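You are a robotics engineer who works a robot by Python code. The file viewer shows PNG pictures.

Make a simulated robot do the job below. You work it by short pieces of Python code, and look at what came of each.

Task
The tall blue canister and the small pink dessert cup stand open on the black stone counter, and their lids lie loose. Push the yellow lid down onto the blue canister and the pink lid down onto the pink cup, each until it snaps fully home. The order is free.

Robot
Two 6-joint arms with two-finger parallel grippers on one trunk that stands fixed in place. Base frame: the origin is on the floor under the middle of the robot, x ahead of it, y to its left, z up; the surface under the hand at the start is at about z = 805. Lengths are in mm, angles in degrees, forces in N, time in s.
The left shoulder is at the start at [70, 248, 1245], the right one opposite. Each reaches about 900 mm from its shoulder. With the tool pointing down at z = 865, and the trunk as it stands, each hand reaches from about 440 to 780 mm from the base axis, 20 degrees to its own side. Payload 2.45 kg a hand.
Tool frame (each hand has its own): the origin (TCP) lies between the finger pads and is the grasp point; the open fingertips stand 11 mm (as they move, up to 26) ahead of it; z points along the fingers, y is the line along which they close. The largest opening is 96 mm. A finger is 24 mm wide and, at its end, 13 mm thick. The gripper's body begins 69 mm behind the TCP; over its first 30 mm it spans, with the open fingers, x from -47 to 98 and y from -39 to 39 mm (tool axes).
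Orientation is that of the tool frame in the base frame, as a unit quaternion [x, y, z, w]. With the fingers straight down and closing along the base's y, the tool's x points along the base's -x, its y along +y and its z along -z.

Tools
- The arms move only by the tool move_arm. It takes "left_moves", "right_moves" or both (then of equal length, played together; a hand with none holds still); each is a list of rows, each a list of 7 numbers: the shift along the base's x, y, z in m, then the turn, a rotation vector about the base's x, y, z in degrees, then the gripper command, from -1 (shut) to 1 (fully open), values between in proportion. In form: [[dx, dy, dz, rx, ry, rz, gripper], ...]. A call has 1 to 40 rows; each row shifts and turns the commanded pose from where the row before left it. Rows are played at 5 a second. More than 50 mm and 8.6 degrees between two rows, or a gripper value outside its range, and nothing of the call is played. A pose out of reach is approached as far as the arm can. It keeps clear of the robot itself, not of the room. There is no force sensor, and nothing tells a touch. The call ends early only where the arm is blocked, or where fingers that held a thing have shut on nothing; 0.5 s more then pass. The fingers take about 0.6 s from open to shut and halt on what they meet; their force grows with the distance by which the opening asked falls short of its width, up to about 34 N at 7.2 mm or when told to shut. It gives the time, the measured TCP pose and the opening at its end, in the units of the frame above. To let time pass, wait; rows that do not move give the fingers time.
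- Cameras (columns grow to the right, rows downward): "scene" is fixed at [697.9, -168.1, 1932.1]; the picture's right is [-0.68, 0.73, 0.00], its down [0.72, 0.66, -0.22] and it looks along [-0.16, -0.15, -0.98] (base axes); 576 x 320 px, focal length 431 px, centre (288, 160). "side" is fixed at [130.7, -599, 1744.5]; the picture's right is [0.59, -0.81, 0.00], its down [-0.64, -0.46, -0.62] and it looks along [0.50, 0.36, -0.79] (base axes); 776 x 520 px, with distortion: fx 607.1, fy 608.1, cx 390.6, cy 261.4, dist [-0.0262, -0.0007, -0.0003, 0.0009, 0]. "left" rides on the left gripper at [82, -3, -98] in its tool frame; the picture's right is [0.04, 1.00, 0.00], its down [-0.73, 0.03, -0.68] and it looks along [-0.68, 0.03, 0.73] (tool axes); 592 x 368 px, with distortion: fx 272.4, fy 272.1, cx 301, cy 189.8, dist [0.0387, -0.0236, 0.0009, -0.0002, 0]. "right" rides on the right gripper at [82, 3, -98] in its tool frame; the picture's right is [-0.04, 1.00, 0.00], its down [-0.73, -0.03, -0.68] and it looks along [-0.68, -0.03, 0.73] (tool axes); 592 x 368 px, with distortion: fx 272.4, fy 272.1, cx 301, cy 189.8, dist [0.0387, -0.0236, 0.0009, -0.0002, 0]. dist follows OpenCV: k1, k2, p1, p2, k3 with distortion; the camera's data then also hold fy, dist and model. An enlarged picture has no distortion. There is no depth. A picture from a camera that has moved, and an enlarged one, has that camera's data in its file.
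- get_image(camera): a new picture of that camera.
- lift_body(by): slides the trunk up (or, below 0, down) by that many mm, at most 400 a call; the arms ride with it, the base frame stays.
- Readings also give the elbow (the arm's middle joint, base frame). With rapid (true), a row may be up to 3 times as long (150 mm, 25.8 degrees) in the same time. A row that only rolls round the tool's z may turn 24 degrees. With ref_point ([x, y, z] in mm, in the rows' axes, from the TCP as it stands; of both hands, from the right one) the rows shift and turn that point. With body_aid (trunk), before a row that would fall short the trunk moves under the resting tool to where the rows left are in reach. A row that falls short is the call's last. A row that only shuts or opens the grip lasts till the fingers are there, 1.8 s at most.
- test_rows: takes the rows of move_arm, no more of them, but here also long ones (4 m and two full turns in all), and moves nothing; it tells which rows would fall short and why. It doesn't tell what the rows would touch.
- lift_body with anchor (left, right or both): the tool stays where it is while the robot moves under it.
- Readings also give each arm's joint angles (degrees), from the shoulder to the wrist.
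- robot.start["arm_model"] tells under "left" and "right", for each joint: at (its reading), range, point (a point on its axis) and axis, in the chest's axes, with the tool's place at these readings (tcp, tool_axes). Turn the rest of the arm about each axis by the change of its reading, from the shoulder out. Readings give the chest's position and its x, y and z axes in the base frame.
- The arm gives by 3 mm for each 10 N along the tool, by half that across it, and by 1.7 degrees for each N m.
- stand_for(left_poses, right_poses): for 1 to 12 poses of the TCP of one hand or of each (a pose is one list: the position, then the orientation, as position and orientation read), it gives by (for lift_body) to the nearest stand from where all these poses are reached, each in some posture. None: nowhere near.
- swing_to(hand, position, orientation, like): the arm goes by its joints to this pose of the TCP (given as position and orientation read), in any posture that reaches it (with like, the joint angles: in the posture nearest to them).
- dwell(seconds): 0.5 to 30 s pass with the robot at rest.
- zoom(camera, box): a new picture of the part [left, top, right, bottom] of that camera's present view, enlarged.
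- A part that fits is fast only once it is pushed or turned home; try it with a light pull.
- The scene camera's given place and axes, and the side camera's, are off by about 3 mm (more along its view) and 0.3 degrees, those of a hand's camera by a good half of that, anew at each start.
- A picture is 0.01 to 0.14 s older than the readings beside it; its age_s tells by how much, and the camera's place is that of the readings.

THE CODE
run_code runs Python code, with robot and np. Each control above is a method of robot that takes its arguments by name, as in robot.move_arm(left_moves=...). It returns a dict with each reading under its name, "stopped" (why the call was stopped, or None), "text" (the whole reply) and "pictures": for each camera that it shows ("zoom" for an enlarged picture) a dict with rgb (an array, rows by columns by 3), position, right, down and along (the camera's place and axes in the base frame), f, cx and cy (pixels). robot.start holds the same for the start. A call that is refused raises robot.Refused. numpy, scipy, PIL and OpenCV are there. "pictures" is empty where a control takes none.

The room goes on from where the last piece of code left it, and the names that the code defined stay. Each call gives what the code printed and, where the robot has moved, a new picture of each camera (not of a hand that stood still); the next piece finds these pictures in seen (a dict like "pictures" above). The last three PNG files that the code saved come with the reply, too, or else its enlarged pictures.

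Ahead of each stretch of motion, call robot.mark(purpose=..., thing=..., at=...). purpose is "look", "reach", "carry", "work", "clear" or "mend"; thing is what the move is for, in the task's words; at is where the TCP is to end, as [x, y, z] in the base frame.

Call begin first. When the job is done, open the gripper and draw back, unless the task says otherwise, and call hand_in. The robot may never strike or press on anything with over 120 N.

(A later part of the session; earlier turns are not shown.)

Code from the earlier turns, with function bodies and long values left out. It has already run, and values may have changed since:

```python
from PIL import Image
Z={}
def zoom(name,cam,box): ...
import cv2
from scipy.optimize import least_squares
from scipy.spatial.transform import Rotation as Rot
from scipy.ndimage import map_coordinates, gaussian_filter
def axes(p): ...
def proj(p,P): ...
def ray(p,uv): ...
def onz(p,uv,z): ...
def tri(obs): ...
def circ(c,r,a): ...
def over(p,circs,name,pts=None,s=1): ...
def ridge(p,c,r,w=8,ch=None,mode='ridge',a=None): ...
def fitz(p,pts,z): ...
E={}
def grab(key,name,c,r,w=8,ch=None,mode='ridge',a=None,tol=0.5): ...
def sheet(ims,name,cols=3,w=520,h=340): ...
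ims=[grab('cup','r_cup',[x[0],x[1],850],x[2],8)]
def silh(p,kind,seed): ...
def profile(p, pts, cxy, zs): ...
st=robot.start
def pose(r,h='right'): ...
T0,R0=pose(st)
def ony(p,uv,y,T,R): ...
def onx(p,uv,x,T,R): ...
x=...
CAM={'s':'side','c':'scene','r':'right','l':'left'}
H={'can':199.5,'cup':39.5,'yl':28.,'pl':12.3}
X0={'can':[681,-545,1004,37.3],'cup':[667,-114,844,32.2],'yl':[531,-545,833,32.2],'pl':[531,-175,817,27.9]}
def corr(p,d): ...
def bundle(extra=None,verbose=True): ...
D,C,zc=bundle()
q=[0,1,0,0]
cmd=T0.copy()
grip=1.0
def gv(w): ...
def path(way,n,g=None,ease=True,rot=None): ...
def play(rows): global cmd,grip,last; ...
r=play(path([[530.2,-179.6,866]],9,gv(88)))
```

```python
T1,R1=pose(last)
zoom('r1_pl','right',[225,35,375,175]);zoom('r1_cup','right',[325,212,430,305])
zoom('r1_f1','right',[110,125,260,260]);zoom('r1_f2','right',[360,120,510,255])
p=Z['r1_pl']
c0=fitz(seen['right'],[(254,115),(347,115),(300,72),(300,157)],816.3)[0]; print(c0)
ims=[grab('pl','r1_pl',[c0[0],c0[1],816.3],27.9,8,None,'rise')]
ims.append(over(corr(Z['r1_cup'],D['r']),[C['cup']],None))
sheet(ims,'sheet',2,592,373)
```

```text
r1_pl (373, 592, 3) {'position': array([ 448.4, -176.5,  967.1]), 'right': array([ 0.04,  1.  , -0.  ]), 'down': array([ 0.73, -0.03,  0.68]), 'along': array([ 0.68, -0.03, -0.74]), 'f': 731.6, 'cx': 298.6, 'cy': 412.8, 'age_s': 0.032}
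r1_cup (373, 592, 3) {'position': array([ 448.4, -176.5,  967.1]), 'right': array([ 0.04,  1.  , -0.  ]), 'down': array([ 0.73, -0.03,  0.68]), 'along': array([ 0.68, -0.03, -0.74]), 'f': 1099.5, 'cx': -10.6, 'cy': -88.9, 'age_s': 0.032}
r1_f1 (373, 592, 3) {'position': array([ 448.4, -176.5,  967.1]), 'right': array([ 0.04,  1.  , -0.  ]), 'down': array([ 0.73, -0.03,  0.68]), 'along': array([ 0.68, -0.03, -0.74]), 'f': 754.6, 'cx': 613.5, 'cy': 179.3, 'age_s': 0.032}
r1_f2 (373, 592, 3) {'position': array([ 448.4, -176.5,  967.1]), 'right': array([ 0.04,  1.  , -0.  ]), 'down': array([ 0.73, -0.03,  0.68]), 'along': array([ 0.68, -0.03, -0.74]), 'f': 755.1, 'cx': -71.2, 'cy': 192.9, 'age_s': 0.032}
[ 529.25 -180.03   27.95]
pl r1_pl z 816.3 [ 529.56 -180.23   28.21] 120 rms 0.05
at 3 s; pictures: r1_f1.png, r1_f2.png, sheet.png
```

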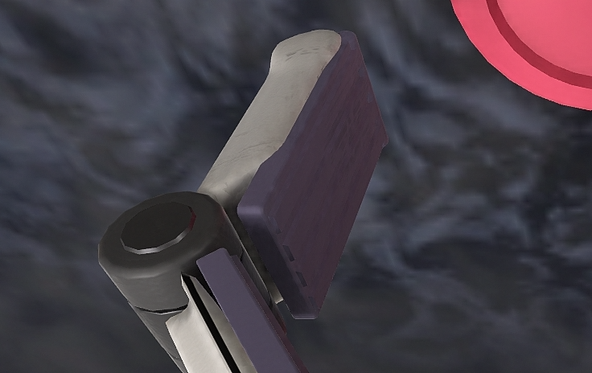

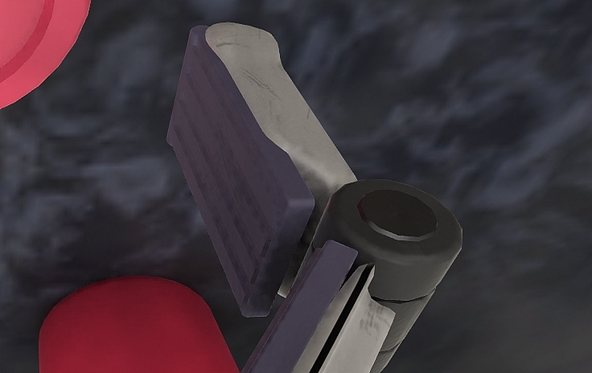

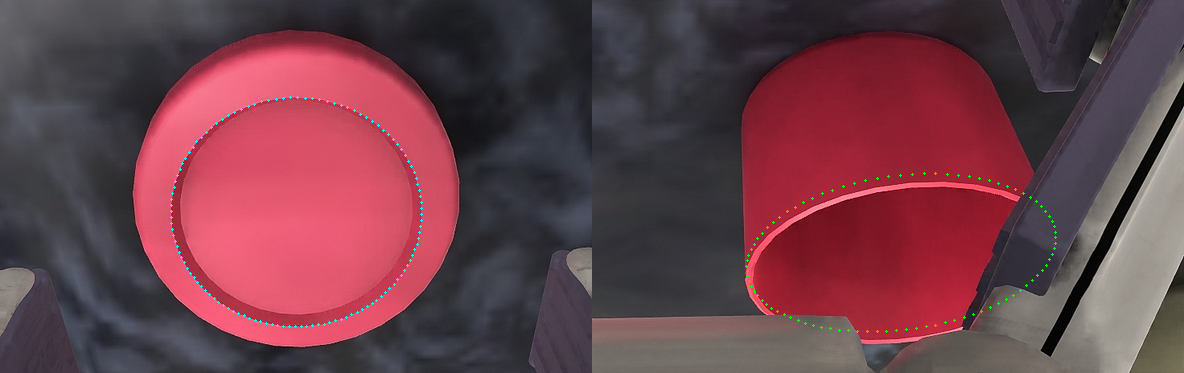

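```python
x,_=fitz(Z['r1_cup'],[(158,275),(200,222),(340,184),(420,196),(300,342),(370,328),(170,303)],845); print(x)
a=np.linspace(0,2*np.pi,180,endpoint=False); uv=proj(Z['r1_cup'],circ([x[0],x[1],845],x[2],a))
ok=((uv[:,0]<415)&(uv[:,1]<250))|((uv[:,0]<200)&(uv[:,1]<308))|((uv[:,0]>278)&(uv[:,0]<365))
ims=[grab('cup','r1_cup',[x[0],x[1],845],x[2],6,None,'ridge',a[ok])]
sheet(ims,'sheet',1,592,373)
print(ony(Z['r1_f1'],[(354,33),(387,141),(263,208),(316,318)],-43.95,T1,R1))
print(ony(Z['r1_f2'],[(192,27),(167,139),(289,201),(243,316)],43.95,T1,R1))
print(onx(Z['r1_f1'],[(157,226)],17,T1,R1),onx(Z['r1_f2'],[(397,212)],17,T1,R1))
def extra(D,C,zc):
    r=[]
    for n1,n2,u1,u2,w,T,R in [('r_f1','r_f2',[(324,45),(362,156)],[(224,38),(194,153)],47.85,T0,R0),('r1_f1','r1_f2',[(354,33),(387,141)],[(192,27),(167,139)],43.95,T1,R1)]:
        A=ony(corr(Z[n1],D['r']),u1,-w,T,R);B=ony(corr(Z[n2],D['r']),u2,w,T,R)
        r+=[(A[:,0].mean()+B[:,0].mean())/2/1.0,(A[:,2].mean()-B[:,2].mean())/1.0]
        if w>47: r.append(((A[:,2].mean()+B[:,2].mean())/2-10.5)/1.0)
    return r
D,C,zc=bundle(extra)
```

```text
[ 668.88 -115.72   32.53]
cup r1_cup z 845 [ 669.38 -116.22   32.8 ] 87 rms 0.14
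[[ 14.3  -43.95  11.12]
 [ -9.04 -43.95  10.61]
 [ 15.93 -43.95 -32.31]
 [ -6.1  -43.95 -32.77]]
[[ 13.88  43.95  12.21]
 [-10.08  43.95  12.23]
 [ 16.03  43.95 -32.37]
 [ -6.79  43.95 -32.14]]
[[ 17.   -55.3  -36.01]] [[ 17.    55.04 -35.74]]
cost 11.194059903259364 zc 805.9447108590787 0.9568995094116506
s [ 0.58 -0.74  4.76  0.16 -0.22 -0.18] [2.45 2.39 2.5  0.13 0.13 0.16]
c [-1.31 -1.91 -0.78 -0.42  0.17 -0.28] [2.34 2.53 2.51 0.13 0.12 0.15]
r [-0.02  0.48  2.53 -0.05 -0.1  -0.21] [0.4  0.75 0.77 0.12 0.15 0.08]
l [-1.16 -0.86 -2.77 -0.09  0.13 -0.04] [1.35 1.27 1.93 0.14 0.14 0.15]
can [ 677.11 -547.73 1005.21   37.06] [1.32 1.06 1.26 0.17]
cup [ 666.12 -117.62  846.4    32.09] [0.79 0.34 0.88 0.11]
yl [ 528.66 -549.15  833.89   32.07] [1.29 0.97 1.1  0.16]
pl [ 530.11 -179.91  817.42   27.79] [0.75 0.31 0.98 0.13]
   can s_can [-0.03  0.01 -0.03]
   can c_can [0.02 0.01 0.03]
   cup s_cup [0.04 0.16 0.04]
   cup c_cup [-0.14 -0.01  0.02]
   cup l_cup [ 0.04 -0.01  0.04]
   yl s_yl [-0.01 -0.   -0.03]
   yl c_yl [0.01 0.01 0.03]
   pl s_pl [-0.03 -0.16  0.05]
   pl c_pl [0.11 0.04 0.06]
   cup r_cup [-0.02 -0.2  -0.05]
   pl r1_pl [-0.08  0.13 -0.11]
   cup r1_cup [ 0.12 -0.03 -0.07]
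at 3 s; pictures: sheet.png
```

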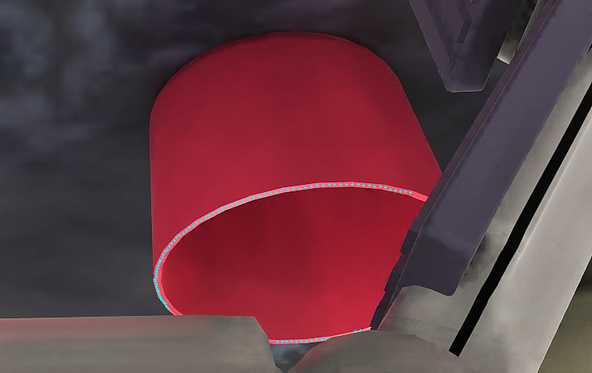

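```python
r=play(path([[531.0,-180.3,824.3]],5))
zoom('r2','right',[130,80,470,290])
```

```text
cmd [ 531.  -180.3  824.3] meas [530.6, -181.4, 824.6] [0.0, 1.0, 0.0, -0.001] w 87.9 stopped None t 4.3
r2 (373, 592, 3) {'position': array([ 449.1, -177.8,  924.2]), 'right': array([ 0.04,  1.  , -0.  ]), 'down': array([ 0.74, -0.03,  0.68]), 'along': array([ 0.68, -0.03, -0.74]), 'f': 479.7, 'cx': 297.5, 'cy': 195.0, 'age_s': 0.042}
at 4 s; pictures: scene, right, side, r2.png
```

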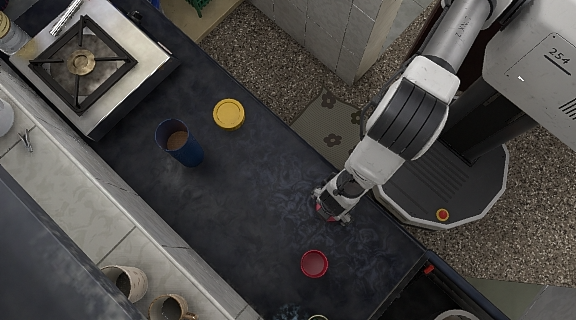

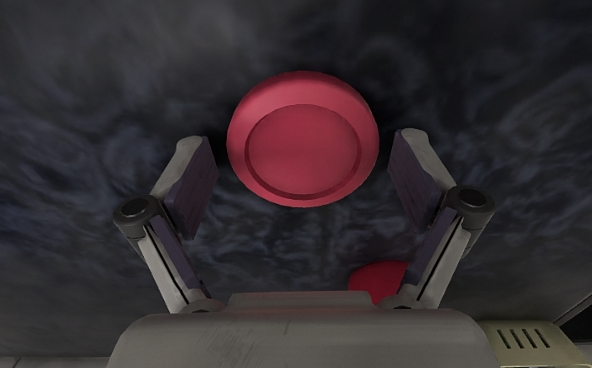

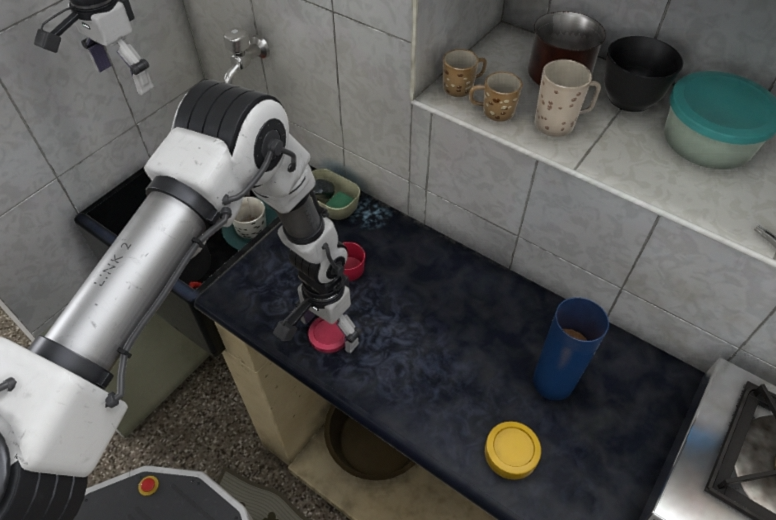

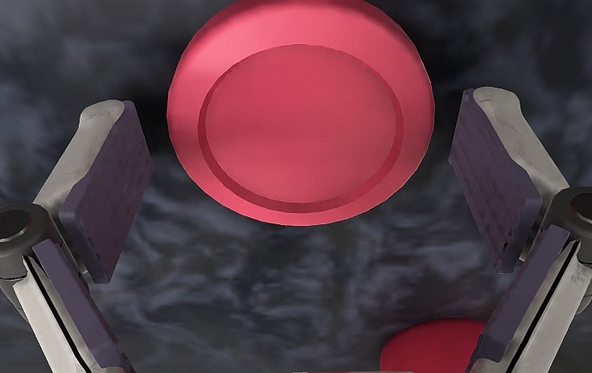

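```python
T2,R2=pose(last)
x,_=fitz(Z['r2'],[(198,130),(404,125),(300,44),(300,212)],817.4);print(x)
ims=[grab('pl','r2',[x[0],x[1],817.4],x[2],5,None,'rise')]
sheet(ims,'sheet',1,592,373)
D,C,zc=bundle(extra)
```

```text
[ 526.69 -180.15   27.77]
pl r2 z 817.4 [ 527.05 -180.2    27.91] 120 rms 0.05
cost 25.303349261134503 zc 805.116447075299 0.939730652960971
s [ 0.37  0.25  3.21  0.14 -0.23 -0.14] [2.45 2.38 2.45 0.13 0.13 0.15]
c [-1.23 -1.91 -1.59 -0.43  0.18 -0.25] [2.34 2.53 2.47 0.13 0.12 0.15]
r [ 0.18  1.02  2.54 -0.27 -0.03 -0.18] [0.38 0.74 0.77 0.12 0.14 0.08]
l [-1.16 -1.07 -2.69 -0.11  0.13 -0.06] [1.35 1.27 1.93 0.14 0.14 0.15]
can [ 677.18 -548.35 1004.57   37.13] [1.29 1.04 1.25 0.17]
cup [ 665.87 -117.63  845.97   32.07] [0.79 0.33 0.87 0.11]
yl [ 528.45 -549.87  833.02   32.13] [1.25 0.93 1.08 0.16]
pl [ 529.75 -179.95  816.17   27.88] [0.74 0.24 0.94 0.12]
   can s_can [-0.   -0.   -0.01]
   can c_can [0.01 0.02 0.02]
   cup s_cup [-0.1   0.09  0.12]
   cup c_cup [-0.06  0.03  0.07]
   cup l_cup [ 0.04 -0.01  0.06]
   yl s_yl [-0.02 -0.03 -0.02]
   yl c_yl [0.01 0.03 0.02]
   pl s_pl [ 0.1  -0.05  0.03]
   pl c_pl [ 0.04 -0.04  0.02]
   cup r_cup [-0.17 -0.16 -0.03]
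   pl r1_pl [0.82 0.1  0.03]
   cup r1_cup [ 0.2  -0.28 -0.28]
   pl r2 [-0.97 -0.01 -0.09]
at 4 s; pictures: sheet.png
```

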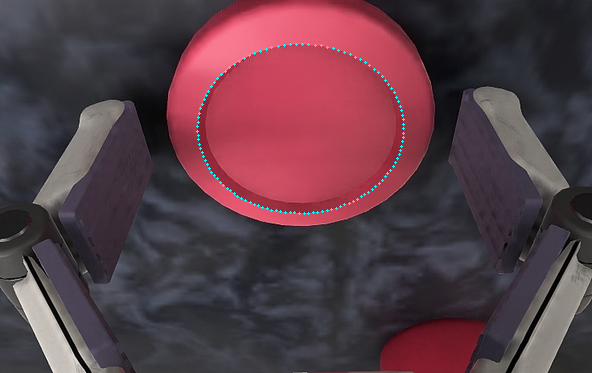

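```python
r=play([[-.0012,.0004,-.001,0,0,0,gv(80)],[0,0,0,0,0,0,-1]])
zoom('r3','right',[150,55,450,245])
```

```text
cmd [ 529.8 -179.9  823.3] meas [529.2, -179.5, 824.2] [0.0, 1.0, 0.0, -0.001] w 74.9 stopped None t 5.3
r3 (373, 592, 3) {'position': array([ 447.8, -178.3,  923.5]), 'right': array([ 0.04,  1.  , -0.  ]), 'down': array([ 0.73, -0.03,  0.68]), 'along': array([ 0.68, -0.03, -0.74]), 'f': 537.4, 'cx': 297.7, 'cy': 264.4, 'age_s': 0.025}
at 5 s; pictures: scene, right, side, r3.png
```

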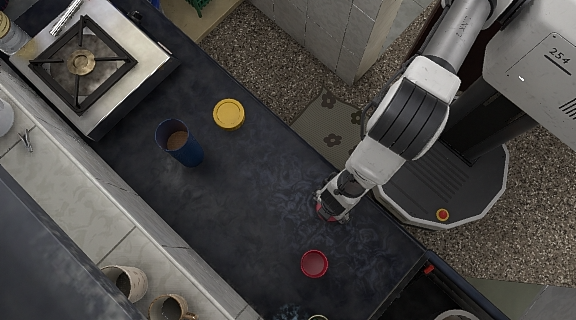

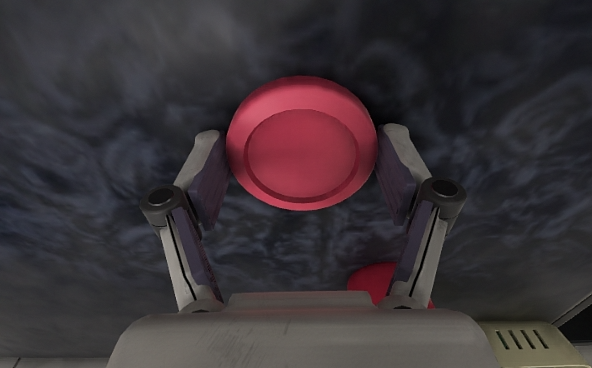

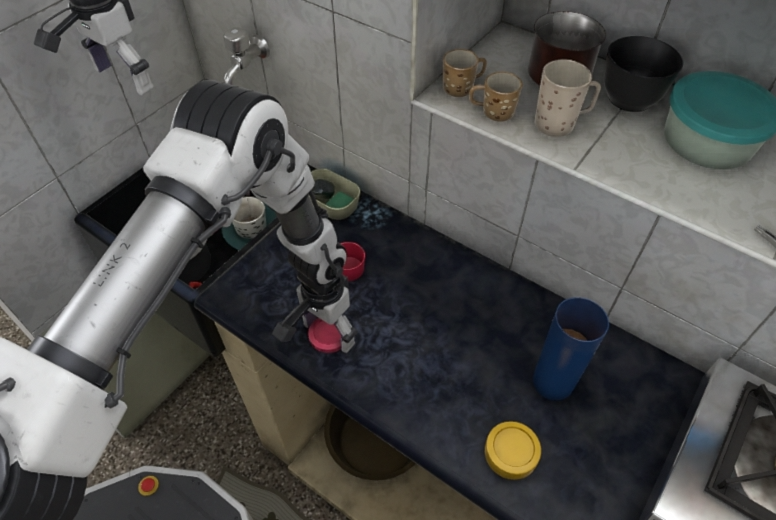

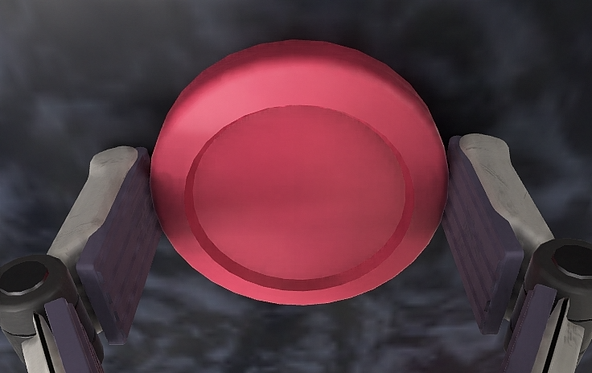

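```python
robot.mark(purpose='carry',thing='pink lid',at=[666,-118,865])
r=play(path([[534,-178,852],[570,-161,888],[620,-138.5,899],[666,-117.6,892]],10))
zoom('r4','right',[170,25,430,225])
zoom('s4','side',[305,205,401,301])
zoom('c4','scene',[275,230,355,300])
```

```text
cmd [ 666.  -117.6  892. ] meas [665.5, -117.3, 892.9] [0.0, 1.0, -0.001, -0.002] w 74.9 stopped None t 7.8
r4 (373, 592, 3) {'position': array([ 584.7, -113.6,  992.7]), 'right': array([ 0.04,  1.  , -0.  ]), 'down': array([ 0.74, -0.03,  0.68]), 'along': array([ 0.68, -0.03, -0.74]), 'f': 511.6, 'cx': 297.7, 'cy': 307.0, 'age_s': 0.024}
s4 (519, 776, 3) {'position': array([ 130.7, -599. , 1744.5]), 'right': array([ 0.59, -0.81,  0.  ]), 'down': array([-0.64, -0.46, -0.62]), 'along': array([ 0.5 ,  0.36, -0.79]), 'f': 3289.3, 'cx': 591.8, 'cy': 305.1, 'age_s': 0.102}
c4 (320, 576, 3) {'position': array([ 697.9, -168.1, 1932.1]), 'right': array([-0.68,  0.73,  0.  ]), 'down': array([ 0.72,  0.66, -0.22]), 'along': array([-0.16, -0.15, -0.98]), 'f': 1971.3, 'cx': 164.6, 'cy': -320.0, 'age_s': 0.098}
at 8 s; pictures: scene, right, side, r4.png, s4.png, c4.png
```

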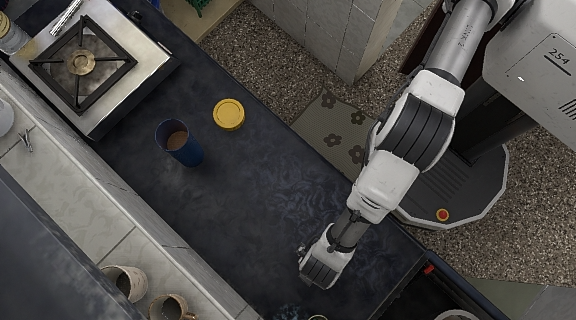

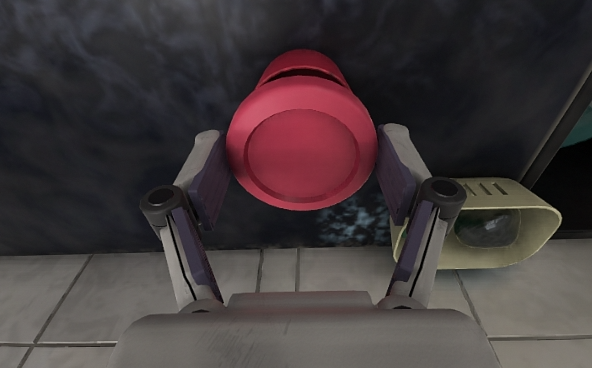

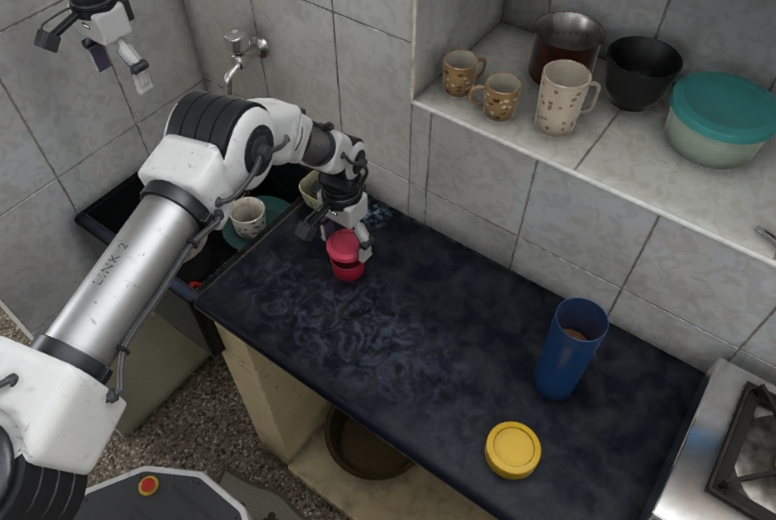

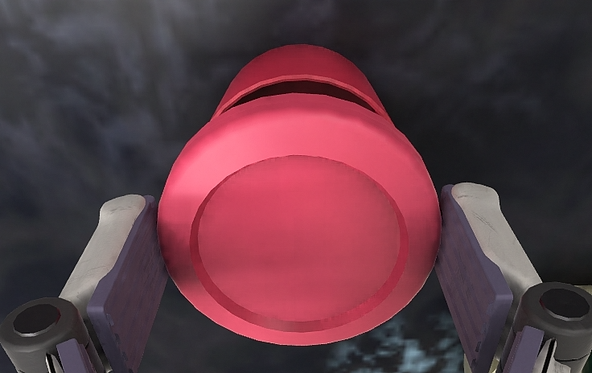

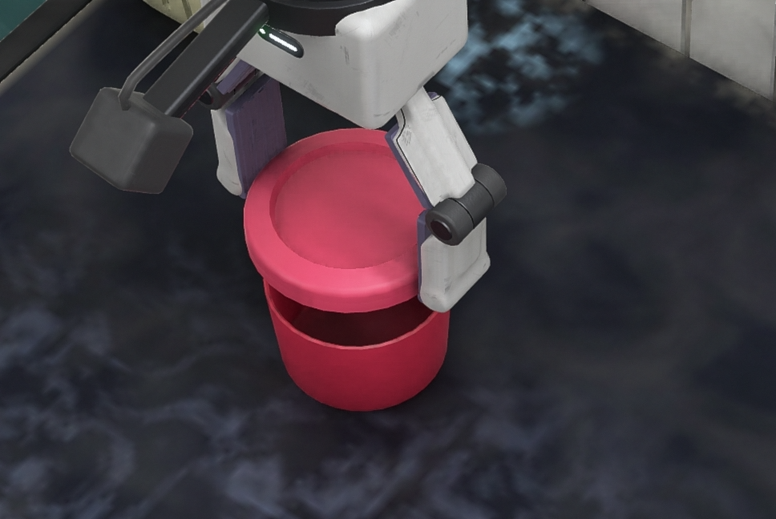

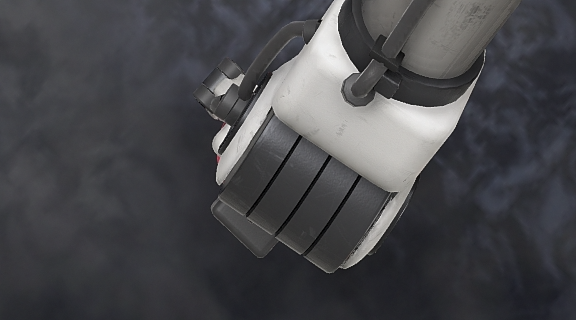

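```python
T4,R4=pose(last)
zoom('r4_cup','right',[250,40,356,102])
def grabm(key,name,uv0,z,okf=None,mode='ridge',w=5,r0=None,ch=None):
    p=Z[name]; x,_=fitz(p,uv0,z)
    a=np.linspace(0,2*np.pi,240,endpoint=False); uv=proj(p,circ([x[0],x[1],z],x[2],a))
    ok=okf(uv[:,0],uv[:,1]) if okf else np.ones(len(a),bool)
    return grab(key,name,[x[0],x[1],z],x[2],w,ch,mode,a[ok])
ims=[grabm('plh','r4',[(190,245),(409,240),(298,155),(302,332)],885,None,'rise')]
ims.append(grabm('plh','s4',[(269,205),(345,268),(345,142),(290,160),(400,251),(290,250)],885,lambda u,v:(u<380)|((v>235)&(u<412)),'rise'))
P=onz(Z['r4'],[(222,108),(255,85),(300,77),(345,85),(378,106)],846)
ims.append(grabm('cup','r4_cup',proj(Z['r4_cup'],P),846,lambda u,v:v<proj(Z['r4_cup'],P)[0,1]-8,'ridge',8))
sheet(ims,'sheet',2,592,373)
X0['plh']=[666,-117,885,27.9]
SAME=[('pl','plh')]
def bundle(extra=None,verbose=True):
    keys=list(X0); cams=list(CAM)
    views=sorted({n.split('_')[0] for k,n in E if n[0] in 'rl' and k in X0})
    n0=24+4*len(keys)
    def unpack(x):
        return {c:x[6*i:6*i+6] for i,c in enumerate(cams)},{k:x[24+4*i:28+4*i] for i,k in enumerate(keys)},x[n0],{v:x[n0+1+6*i:n0+7+6*i] for i,v in enumerate(views)}
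    def cam(n,D,V): return corr(Z[n],D[n[0]]+V.get(n.split('_')[0],0))
    def f(x):
        D,C,zc,V=unpack(x); r=[]
        for c in cams: r+=list(D[c]/(np.array([3,3,5,.3,.3,.3])*(1 if c in 'sc' else .55)))
        for v in V: r+=list(V[v]/np.array([.6,.6,.6,.1,.1,.1]))
        r.append((zc-805)/2.5)
        for k in H: r.append((C[k][2]-zc-H[k])/(0.6 if k!='can' else 2))
        for a,b in SAME: r.append((C[a][3]-C[b][3])/0.02)
        for (k,n),pts in E.items():
            if k not in C: continue
            P=onz(cam(n,D,V),pts,C[k][2])[:,:2]
            r+=list((np.linalg.norm(P-C[k][:2],axis=1)-C[k][3])/np.sqrt(len(pts))/0.12)
        if extra: r+=list(extra(D,C,zc))
        return np.array(r)
    s=least_squares(f,np.r_[np.zeros(24),np.concatenate([X0[k] for k in keys]),805,np.zeros(6*len(views))])
    sd=np.sqrt(np.diag(np.linalg.inv(s.jac.T@s.jac)))
    D,C,zc,V=unpack(s.x); sD,sC,szc,_=unpack(sd)
    if verbose:
        print('cost',s.cost,'zc',zc,szc)
        for c in cams: print(c,D[c],sD[c])
        for v in V: print(v,V[v])
        for k in keys: print(k,C[k],sC[k])
    return D,C,zc,V
D,C,zc,V=bundle(extra)
print('offset cup - lid',C['cup'][:3]-C['plh'][:3])
def tiltfit(p,pts,r,c0):
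    d=ray(p,pts)
    def f(x):
        n=np.array([x[3],x[4],1.]); t=((x[:3]-p['position'])@n)/(d@n)
        return np.linalg.norm(p['position']+d*t[:,None]-x[:3],axis=1)-r
    s=least_squares(f,[*c0[:3],0,0]); return s.x[:3],np.degrees(s.x[3:])
for k,n in [('pl','r1_pl'),('pl','r2'),('plh','r4'),('plh','s4'),('pl','s_pl')]:
    print(k,n,tiltfit(corr(Z[n],D[n[0]]),E[(k,n)],C[k][3],C[k]))
```

```text
r4_cup (373, 592, 3) {'position': array([ 584.7, -113.6,  992.7]), 'right': array([ 0.04,  1.  , -0.  ]), 'down': array([ 0.74, -0.03,  0.68]), 'along': array([ 0.68, -0.03, -0.74]), 'f': 1527.3, 'cx': 284.7, 'cy': 849.2, 'age_s': 0.024}
plh r4 z 885 [ 665.51 -116.48   28.34] 234 rms 0.10
plh s4 z 885 [ 665.22 -111.57   28.21] 144 rms 0.09
cup r4_cup z 846 [ 665.6  -116.02   32.78] 39 rms 0.07
cost 17.603698444916212 zc 804.7763389782473 1.0271415630609702
s [ 1.26 -1.32  1.64  0.19 -0.18 -0.05] [2.27 2.15 2.43 0.11 0.12 0.13]
c [-1.21 -1.44 -3.81 -0.43  0.2  -0.12] [2.14 2.46 2.44 0.13 0.11 0.14]
r [ 0.08  0.29  2.51  0.02 -0.1  -0.03] [0.38 0.73 0.76 0.11 0.13 0.12]
l [-0.22 -0.8  -2.58 -0.08  0.07 -0.05] [1.32 1.34 1.89 0.14 0.14 0.15]
l [-0.03 -0.11 -0.12 -0.03  0.02 -0.02]
r [ 0.46  0.21 -0.21  0.01 -0.07 -0.05]
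r1 [ 0.12 -0.57 -0.03 -0.05 -0.02  0.02]
r2 [ 0.25  0.78  0.19  0.05 -0.02 -0.  ]
r4 [-0.72 -0.42  0.16 -0.01  0.06  0.02]
can [ 678.63 -548.38 1004.75   37.21] [1.25 1.07 1.17 0.13]
cup [ 666.29 -116.73  845.41   32.21] [0.82 0.43 0.98 0.09]
yl [ 529.57 -550.3   832.65   32.21] [1.2  1.03 1.14 0.12]
pl [ 530.04 -179.68  816.02   27.96] [0.75 0.42 1.01 0.09]
plh [ 665.95 -117.05  884.53   27.96] [0.88 0.46 1.03 0.1 ]
offset cup - lid [  0.34   0.31 -39.12]
pl r1_pl (array([ 530.78, -179.89,  816.1 ]), array([ 0.1 , -0.14]))
pl r2 (array([ 529.07, -179.96,  815.73]), array([ 0.18, -0.02]))
plh r4 (array([ 666.28, -116.26,  885.  ]), array([ 0.18, -0.61]))
plh s4 (array([ 664.51, -118.34,  886.77]), array([ 0.27, -0.39]))
pl s_pl (array([ 529.91, -179.87,  816.37]), array([0.1 , 0.05]))
at 8 s; pictures: r4_cup.png, sheet.png
```

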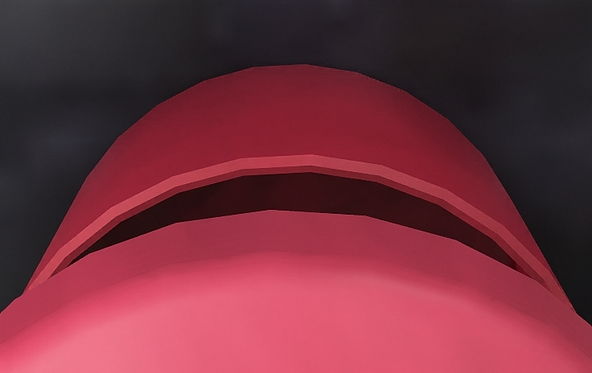

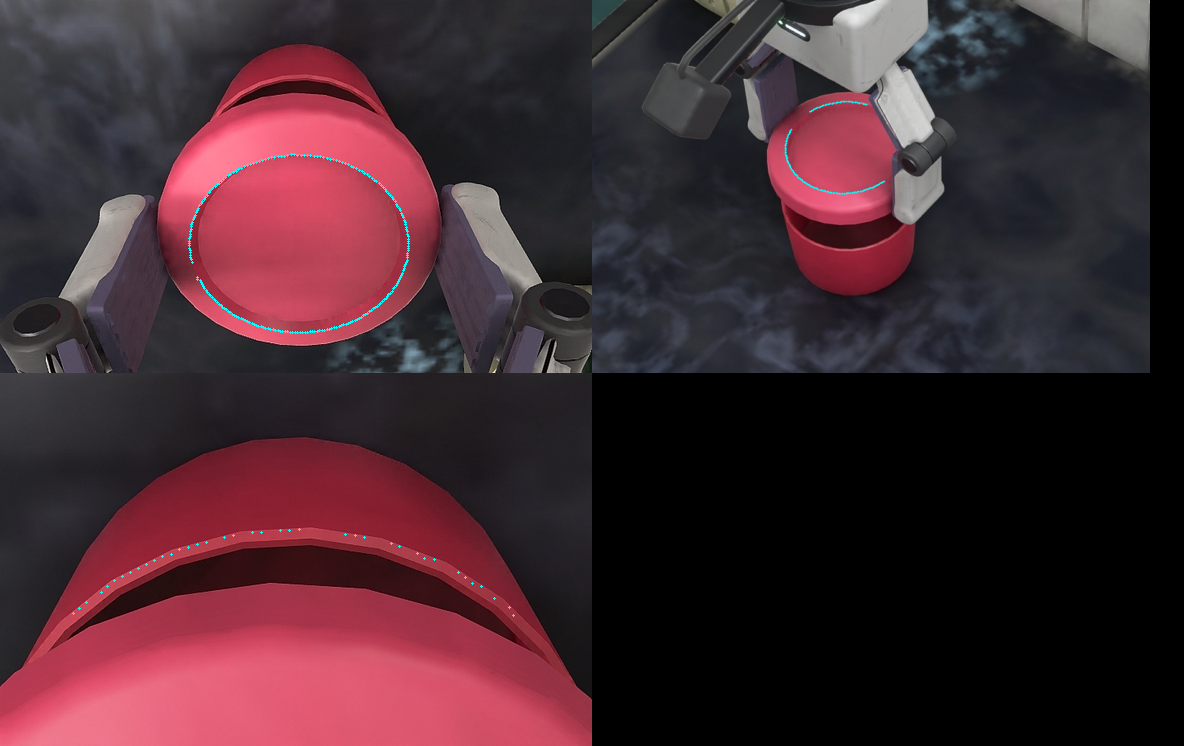

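```python
r=play(path([[666.4,-117.3,863.5]],5))
def lidmeas(tag,key,ref,sbox,rbox,zguess,okS,cxy):
    """lid's ring in the side picture (height, taken on the container's axis) and in the hand's picture"""
    ps=robot.zoom(camera='side',box=sbox)['pictures']['zoom']; pr=robot.zoom(camera='right',box=rbox)['pictures']['zoom']
    Z['s'+tag]=ps; Z['r'+tag]=pr
    Image.fromarray(ps['rgb']).save('s'+tag+'.png'); Image.fromarray(pr['rgb']).save('r'+tag+'.png')
    pc=corr(ps,D['s']); rr=C[key][3]
    a=np.linspace(0,2*np.pi,240,endpoint=False); ok=okS(np.degrees(a))
    pts=ridge(pc,[*cxy,zguess],rr,9,None,'rise',a[ok]); x,res=fitz(pc,pts,zguess)
    pts=ridge(pc,[x[0],x[1],zguess],x[2],2.5,None,'rise',a[ok]); x,res=fitz(pc,pts,zguess); pts=pts[abs(res)<.4]
    d=np.r_[x[:2],zguess]-pc['position']; t=(np.array(cxy)-pc['position'][:2])@d[:2]/(d[:2]@d[:2])
    print('side: lid top',pc['position']+t*d,'r',x[2]*t,'n',len(pts))
    return pc,pts
pc=corr(Z['s4'],D['s']);P=onz(pc,E[('plh','s4')],C['plh'][2])-C['plh'][:3];print(np.sort(np.degrees(np.arctan2(P[:,1],P[:,0]))%360).round()[[0,-1]])
okP=lambda a:(a>30)&(a<245)
pc,pts=lidmeas('5','pl',None,[305,205,401,301],[170,25,430,225],856,okP,C['cup'][:2])
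def inhand(name,ref,key):
    p=dict(Z[ref]); p['rgb']=Z[name]['rgb']; p=corr(p,D['r'])
    c,_=tiltfit(p,E[(key,ref)],C[key][3],C[key])
    pts=ridge(p,c,C[key][3],9,None,'rise'); x,res=fitz(p,pts,c[2]); pts=pts[abs(res)<.6]
    c2,t=tiltfit(p,pts,C[key][3],c); print('shift in hand',c2-c,'tilt',t,len(pts))
inhand('r5','r4','plh')
```

```text
cmd [ 666.4 -117.3  863.5] meas [665.9, -116.7, 863.0] [0.0, 1.0, -0.001, -0.002] w 74.9 stopped None t 9.2
[ 16. 258.]
side: lid top [ 666.63 -117.11  856.61] r 28.052305505705217 n 127
shift in hand [ 0.02  0.   -0.03] tilt [ 0.16 -0.61] 115
at 9 s; pictures: scene, right, side, s5.png, r5.png
```

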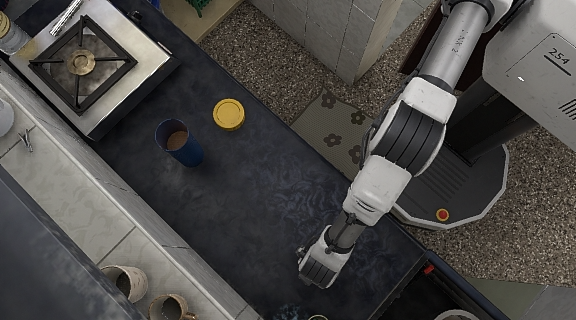

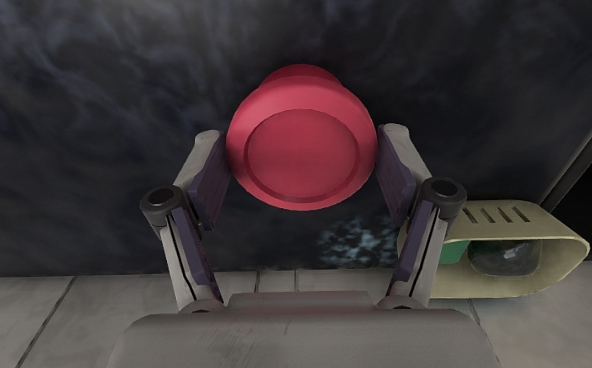

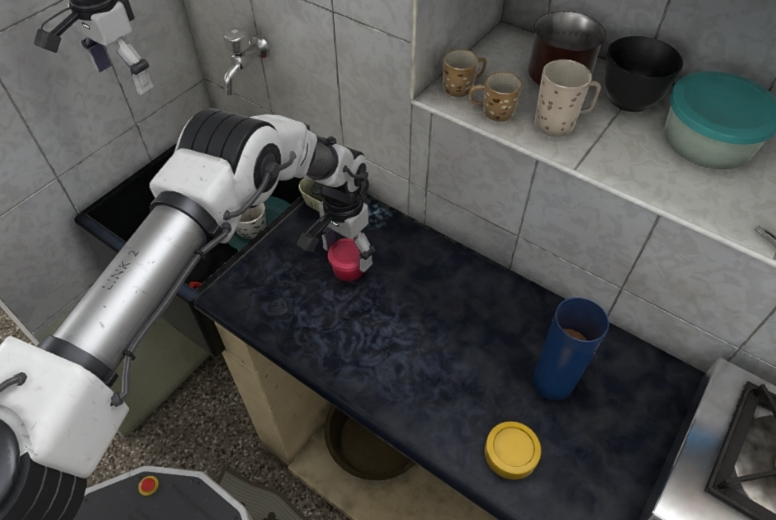

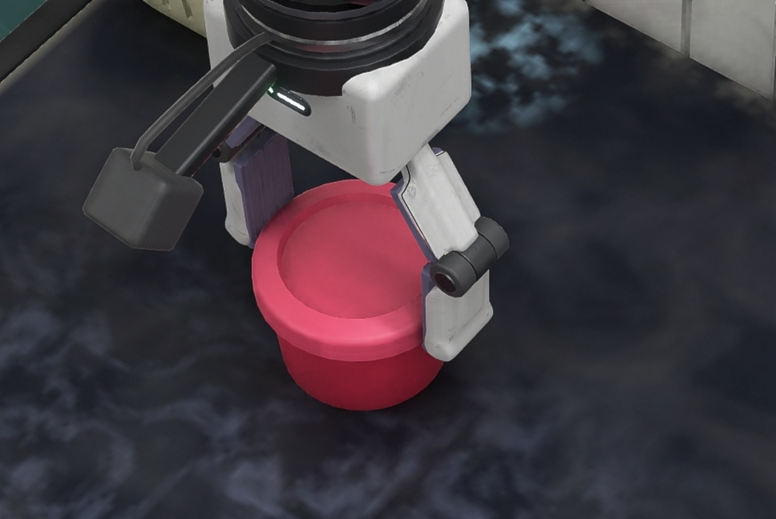

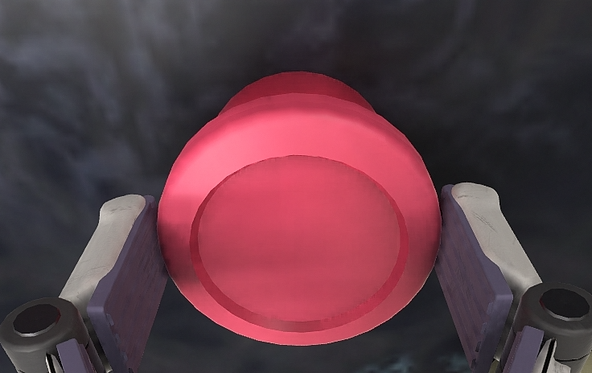

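```python
robot.mark(purpose='work',thing='pink lid',at=[666,-117,855])
r=play(path([[666.4,-117.3,852.5]],4,ease=False))
pc,pts=lidmeas('6','pl',None,[305,205,401,301],[170,25,430,225],r['right_position'][2]-7.5,okP,C['cup'][:2])
inhand('r6','r4','plh')
```

```text
cmd [ 666.4 -117.3  852.5] meas [665.1, -116.6, 861.9] [0.0, 1.0, -0.003, 0.002] w 74.9 stopped None t 10.3
side: lid top [ 666.54 -117.02  853.94] r 28.018778263338145 n 131
shift in hand [ 0.08 -0.02 -0.02] tilt [ 0.35 -0.61] 115
at 10 s; pictures: scene, side, s6.png, r6.png
```

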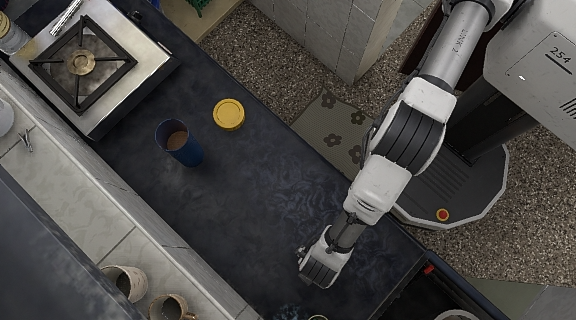

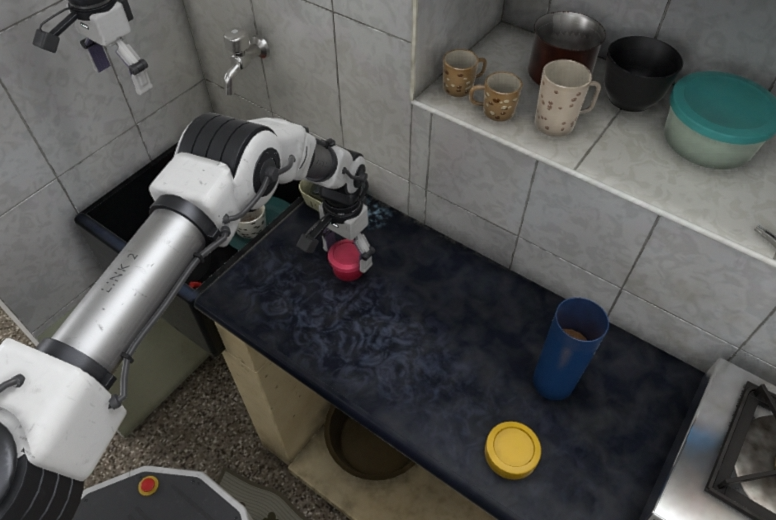

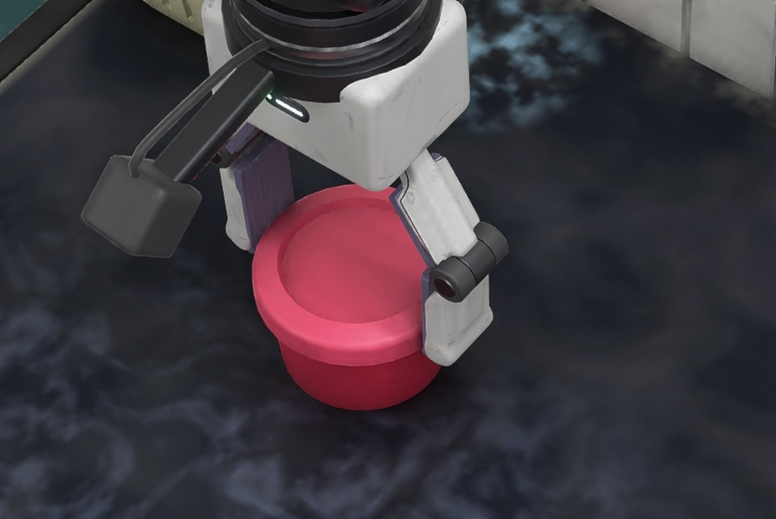

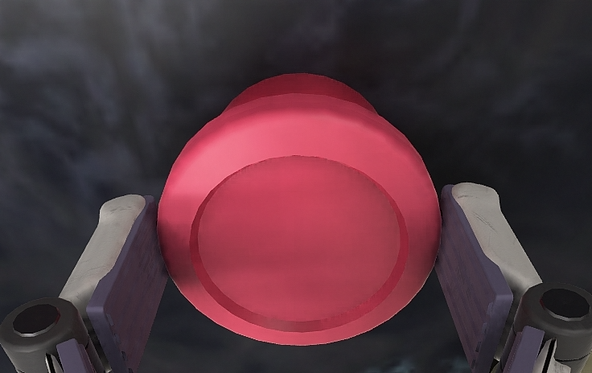

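```python
r=play(path([[666.6,-117.4,845.5]],3,ease=False))
pc,pts=lidmeas('7','pl',None,[305,205,401,301],[170,25,430,225],r['right_position'][2]-7.5,okP,C['cup'][:2])
inhand('r7','r4','plh')
```

```text
cmd [ 666.6 -117.4  845.5] meas [666.7, -116.0, 854.9] [0.0, 1.0, -0.001, 0.002] w 74.9 stopped None t 11.3
side: lid top [ 667.14 -117.67  848.16] r 30.798696401539022 n 66
shift in hand [ 1.66 -0.1   0.6 ] tilt [0.56 0.13] 51
at 11 s; pictures: scene, right, side, s7.png, r7.png
```

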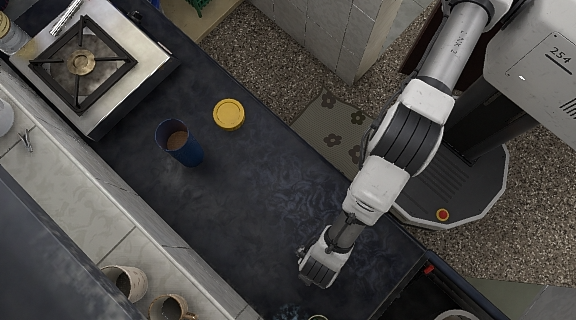

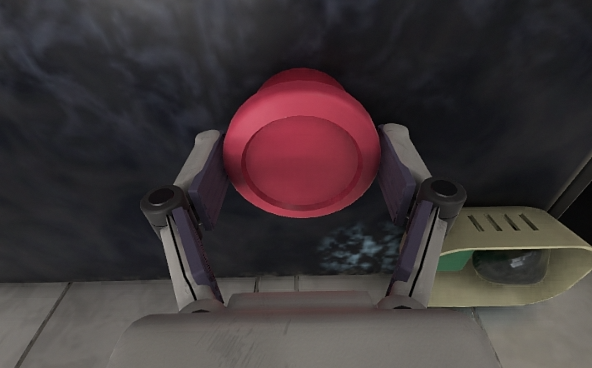

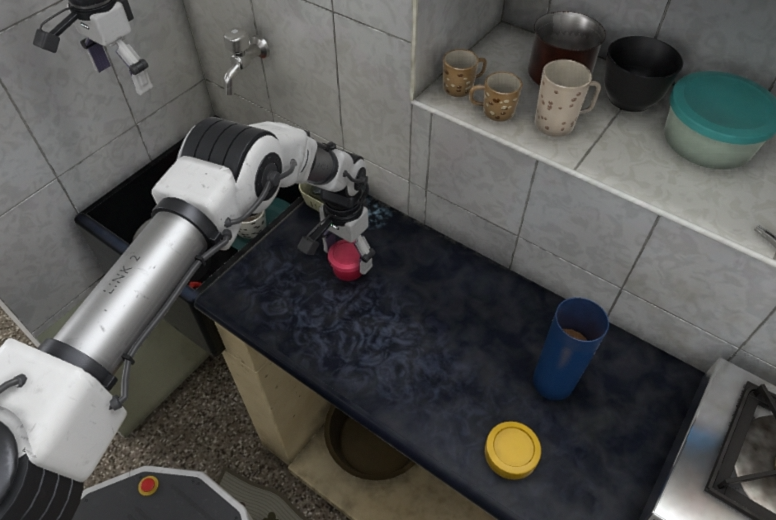

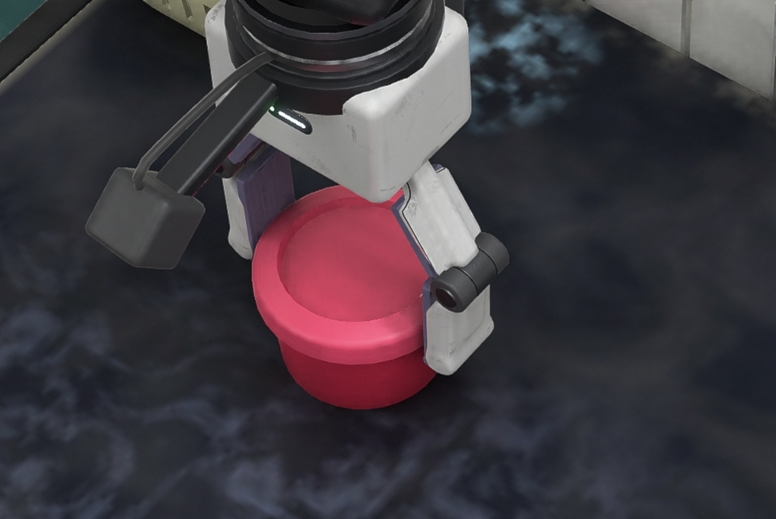

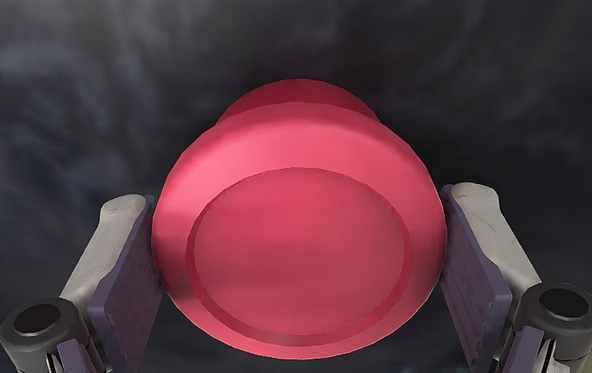

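```python
pc,pts=lidmeas('7','pl',None,[305,205,401,301],[170,25,430,225],854,okP,C['cup'][:2])
print(tiltfit(pc,pts,C['pl'][3],[666,-117,854]))
ims=[over(pc,[],None,pts)]
ims.append(grabm('tmp','r7',[(186,260),(412,255),(298,167),(302,346)],854,None,'rise'))
print(tiltfit(corr(Z['r7'],D['r']),E[('tmp','r7')],C['pl'][3],[666,-117,854]))
# the cup's foot in the side pictures
def foot(name,kind,seed,rr,z=805.5,cxy=None,arange=(170,280)):
    p=corr(Z[name],D['s'])
    a=np.radians(np.linspace(*arange,80))
    pts=ridge(p,[*cxy,z],rr,10,[1,-1,0] if kind=='pink' else [-1,0,1],'fall',a)
    P=onz(p,pts,z)[:,:2]
    s=least_squares(lambda x:np.linalg.norm(P-x,axis=1)-rr,cxy,loss='cauchy',f_scale=.3)
    return s.x
for n in ['s_cup','s4','s5','s6','s7']: print(n,foot(n,'pink',None,29.5,805.5,C['cup'][:2]))
sheet(ims,'sheet',2,776,519)
```

```text
side: lid top [ 666.43 -116.88  854.67] r 27.87517615470319 n 121
(array([ 665.36, -118.02,  856.63]), array([0.15, 0.34]))
tmp r7 z 854 [ 664.24 -118.11   28.23] 232 rms 0.08
(array([ 665.37, -117.85,  853.45]), array([ 0.1 , -0.11]))
s_cup [ 666.23 -116.87]
s4 [ 666.29 -116.79]
s5 [ 666.66 -116.89]
s6 [ 666.62 -116.8 ]
s7 [ 667.   -116.47]
at 11 s; pictures: s7.png, r7.png, sheet.png
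```

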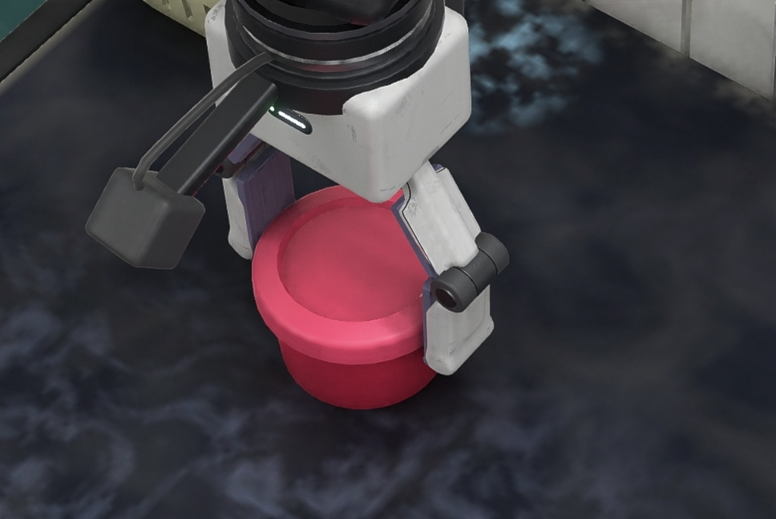

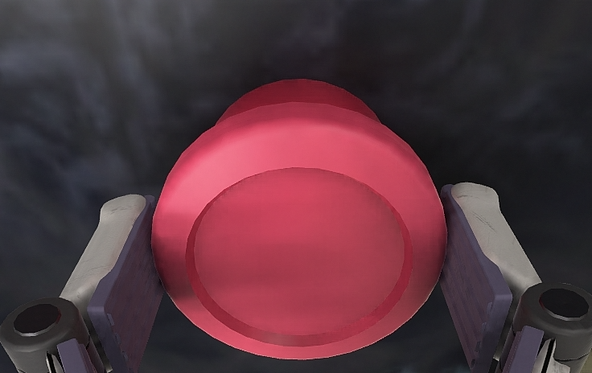

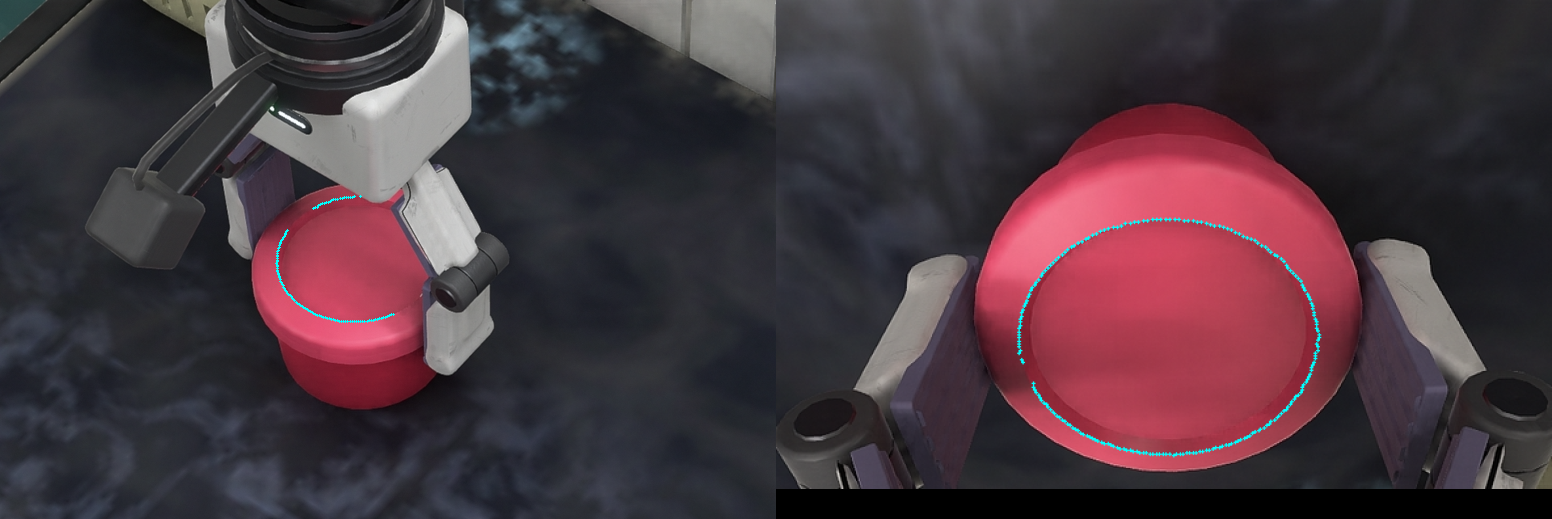

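```python
robot.mark(purpose='work',thing='pink lid',at=[667,-116,874])
g=gv(86)
rows=[[0,0,.005,0,0,0,-1],[0,0,.004,0,0,0,-1],[0,0,0,0,0,0,g],
      [0,0,.008,0,0,0,g],[0.0003,0.0003,.012,0,0,0,g],[0.0003,0.0002,.009,0,0,0,g],[0,0,.003,0,0,0,g],[0,0,0,0,0,0,-1]]
r=play(rows)
r=play(path([[cmd[0],cmd[1],872]],3))
okP2=lambda a:(a>110)&(a<280)
pc,pts=lidmeas('8','pl',None,[305,205,401,301],[170,25,430,225],854,okP2,[667.0,-116.4])
```

```text
cmd [ 667.2 -116.9  886.5] meas [667.4, -117.0, 887.1] [0.0, 1.0, -0.001, -0.002] w 0.0 stopped None t 14.0
cmd [ 667.2 -116.9  872. ] meas [665.8, -117.1, 880.1] [0.0, 1.0, -0.001, -0.002] w 0.0 stopped None t 15.0
side: lid top [ 667.09 -116.49  854.37] r 27.9671462776341 n 113
at 15 s; pictures: scene, right, side, s8.png, r8.png
```

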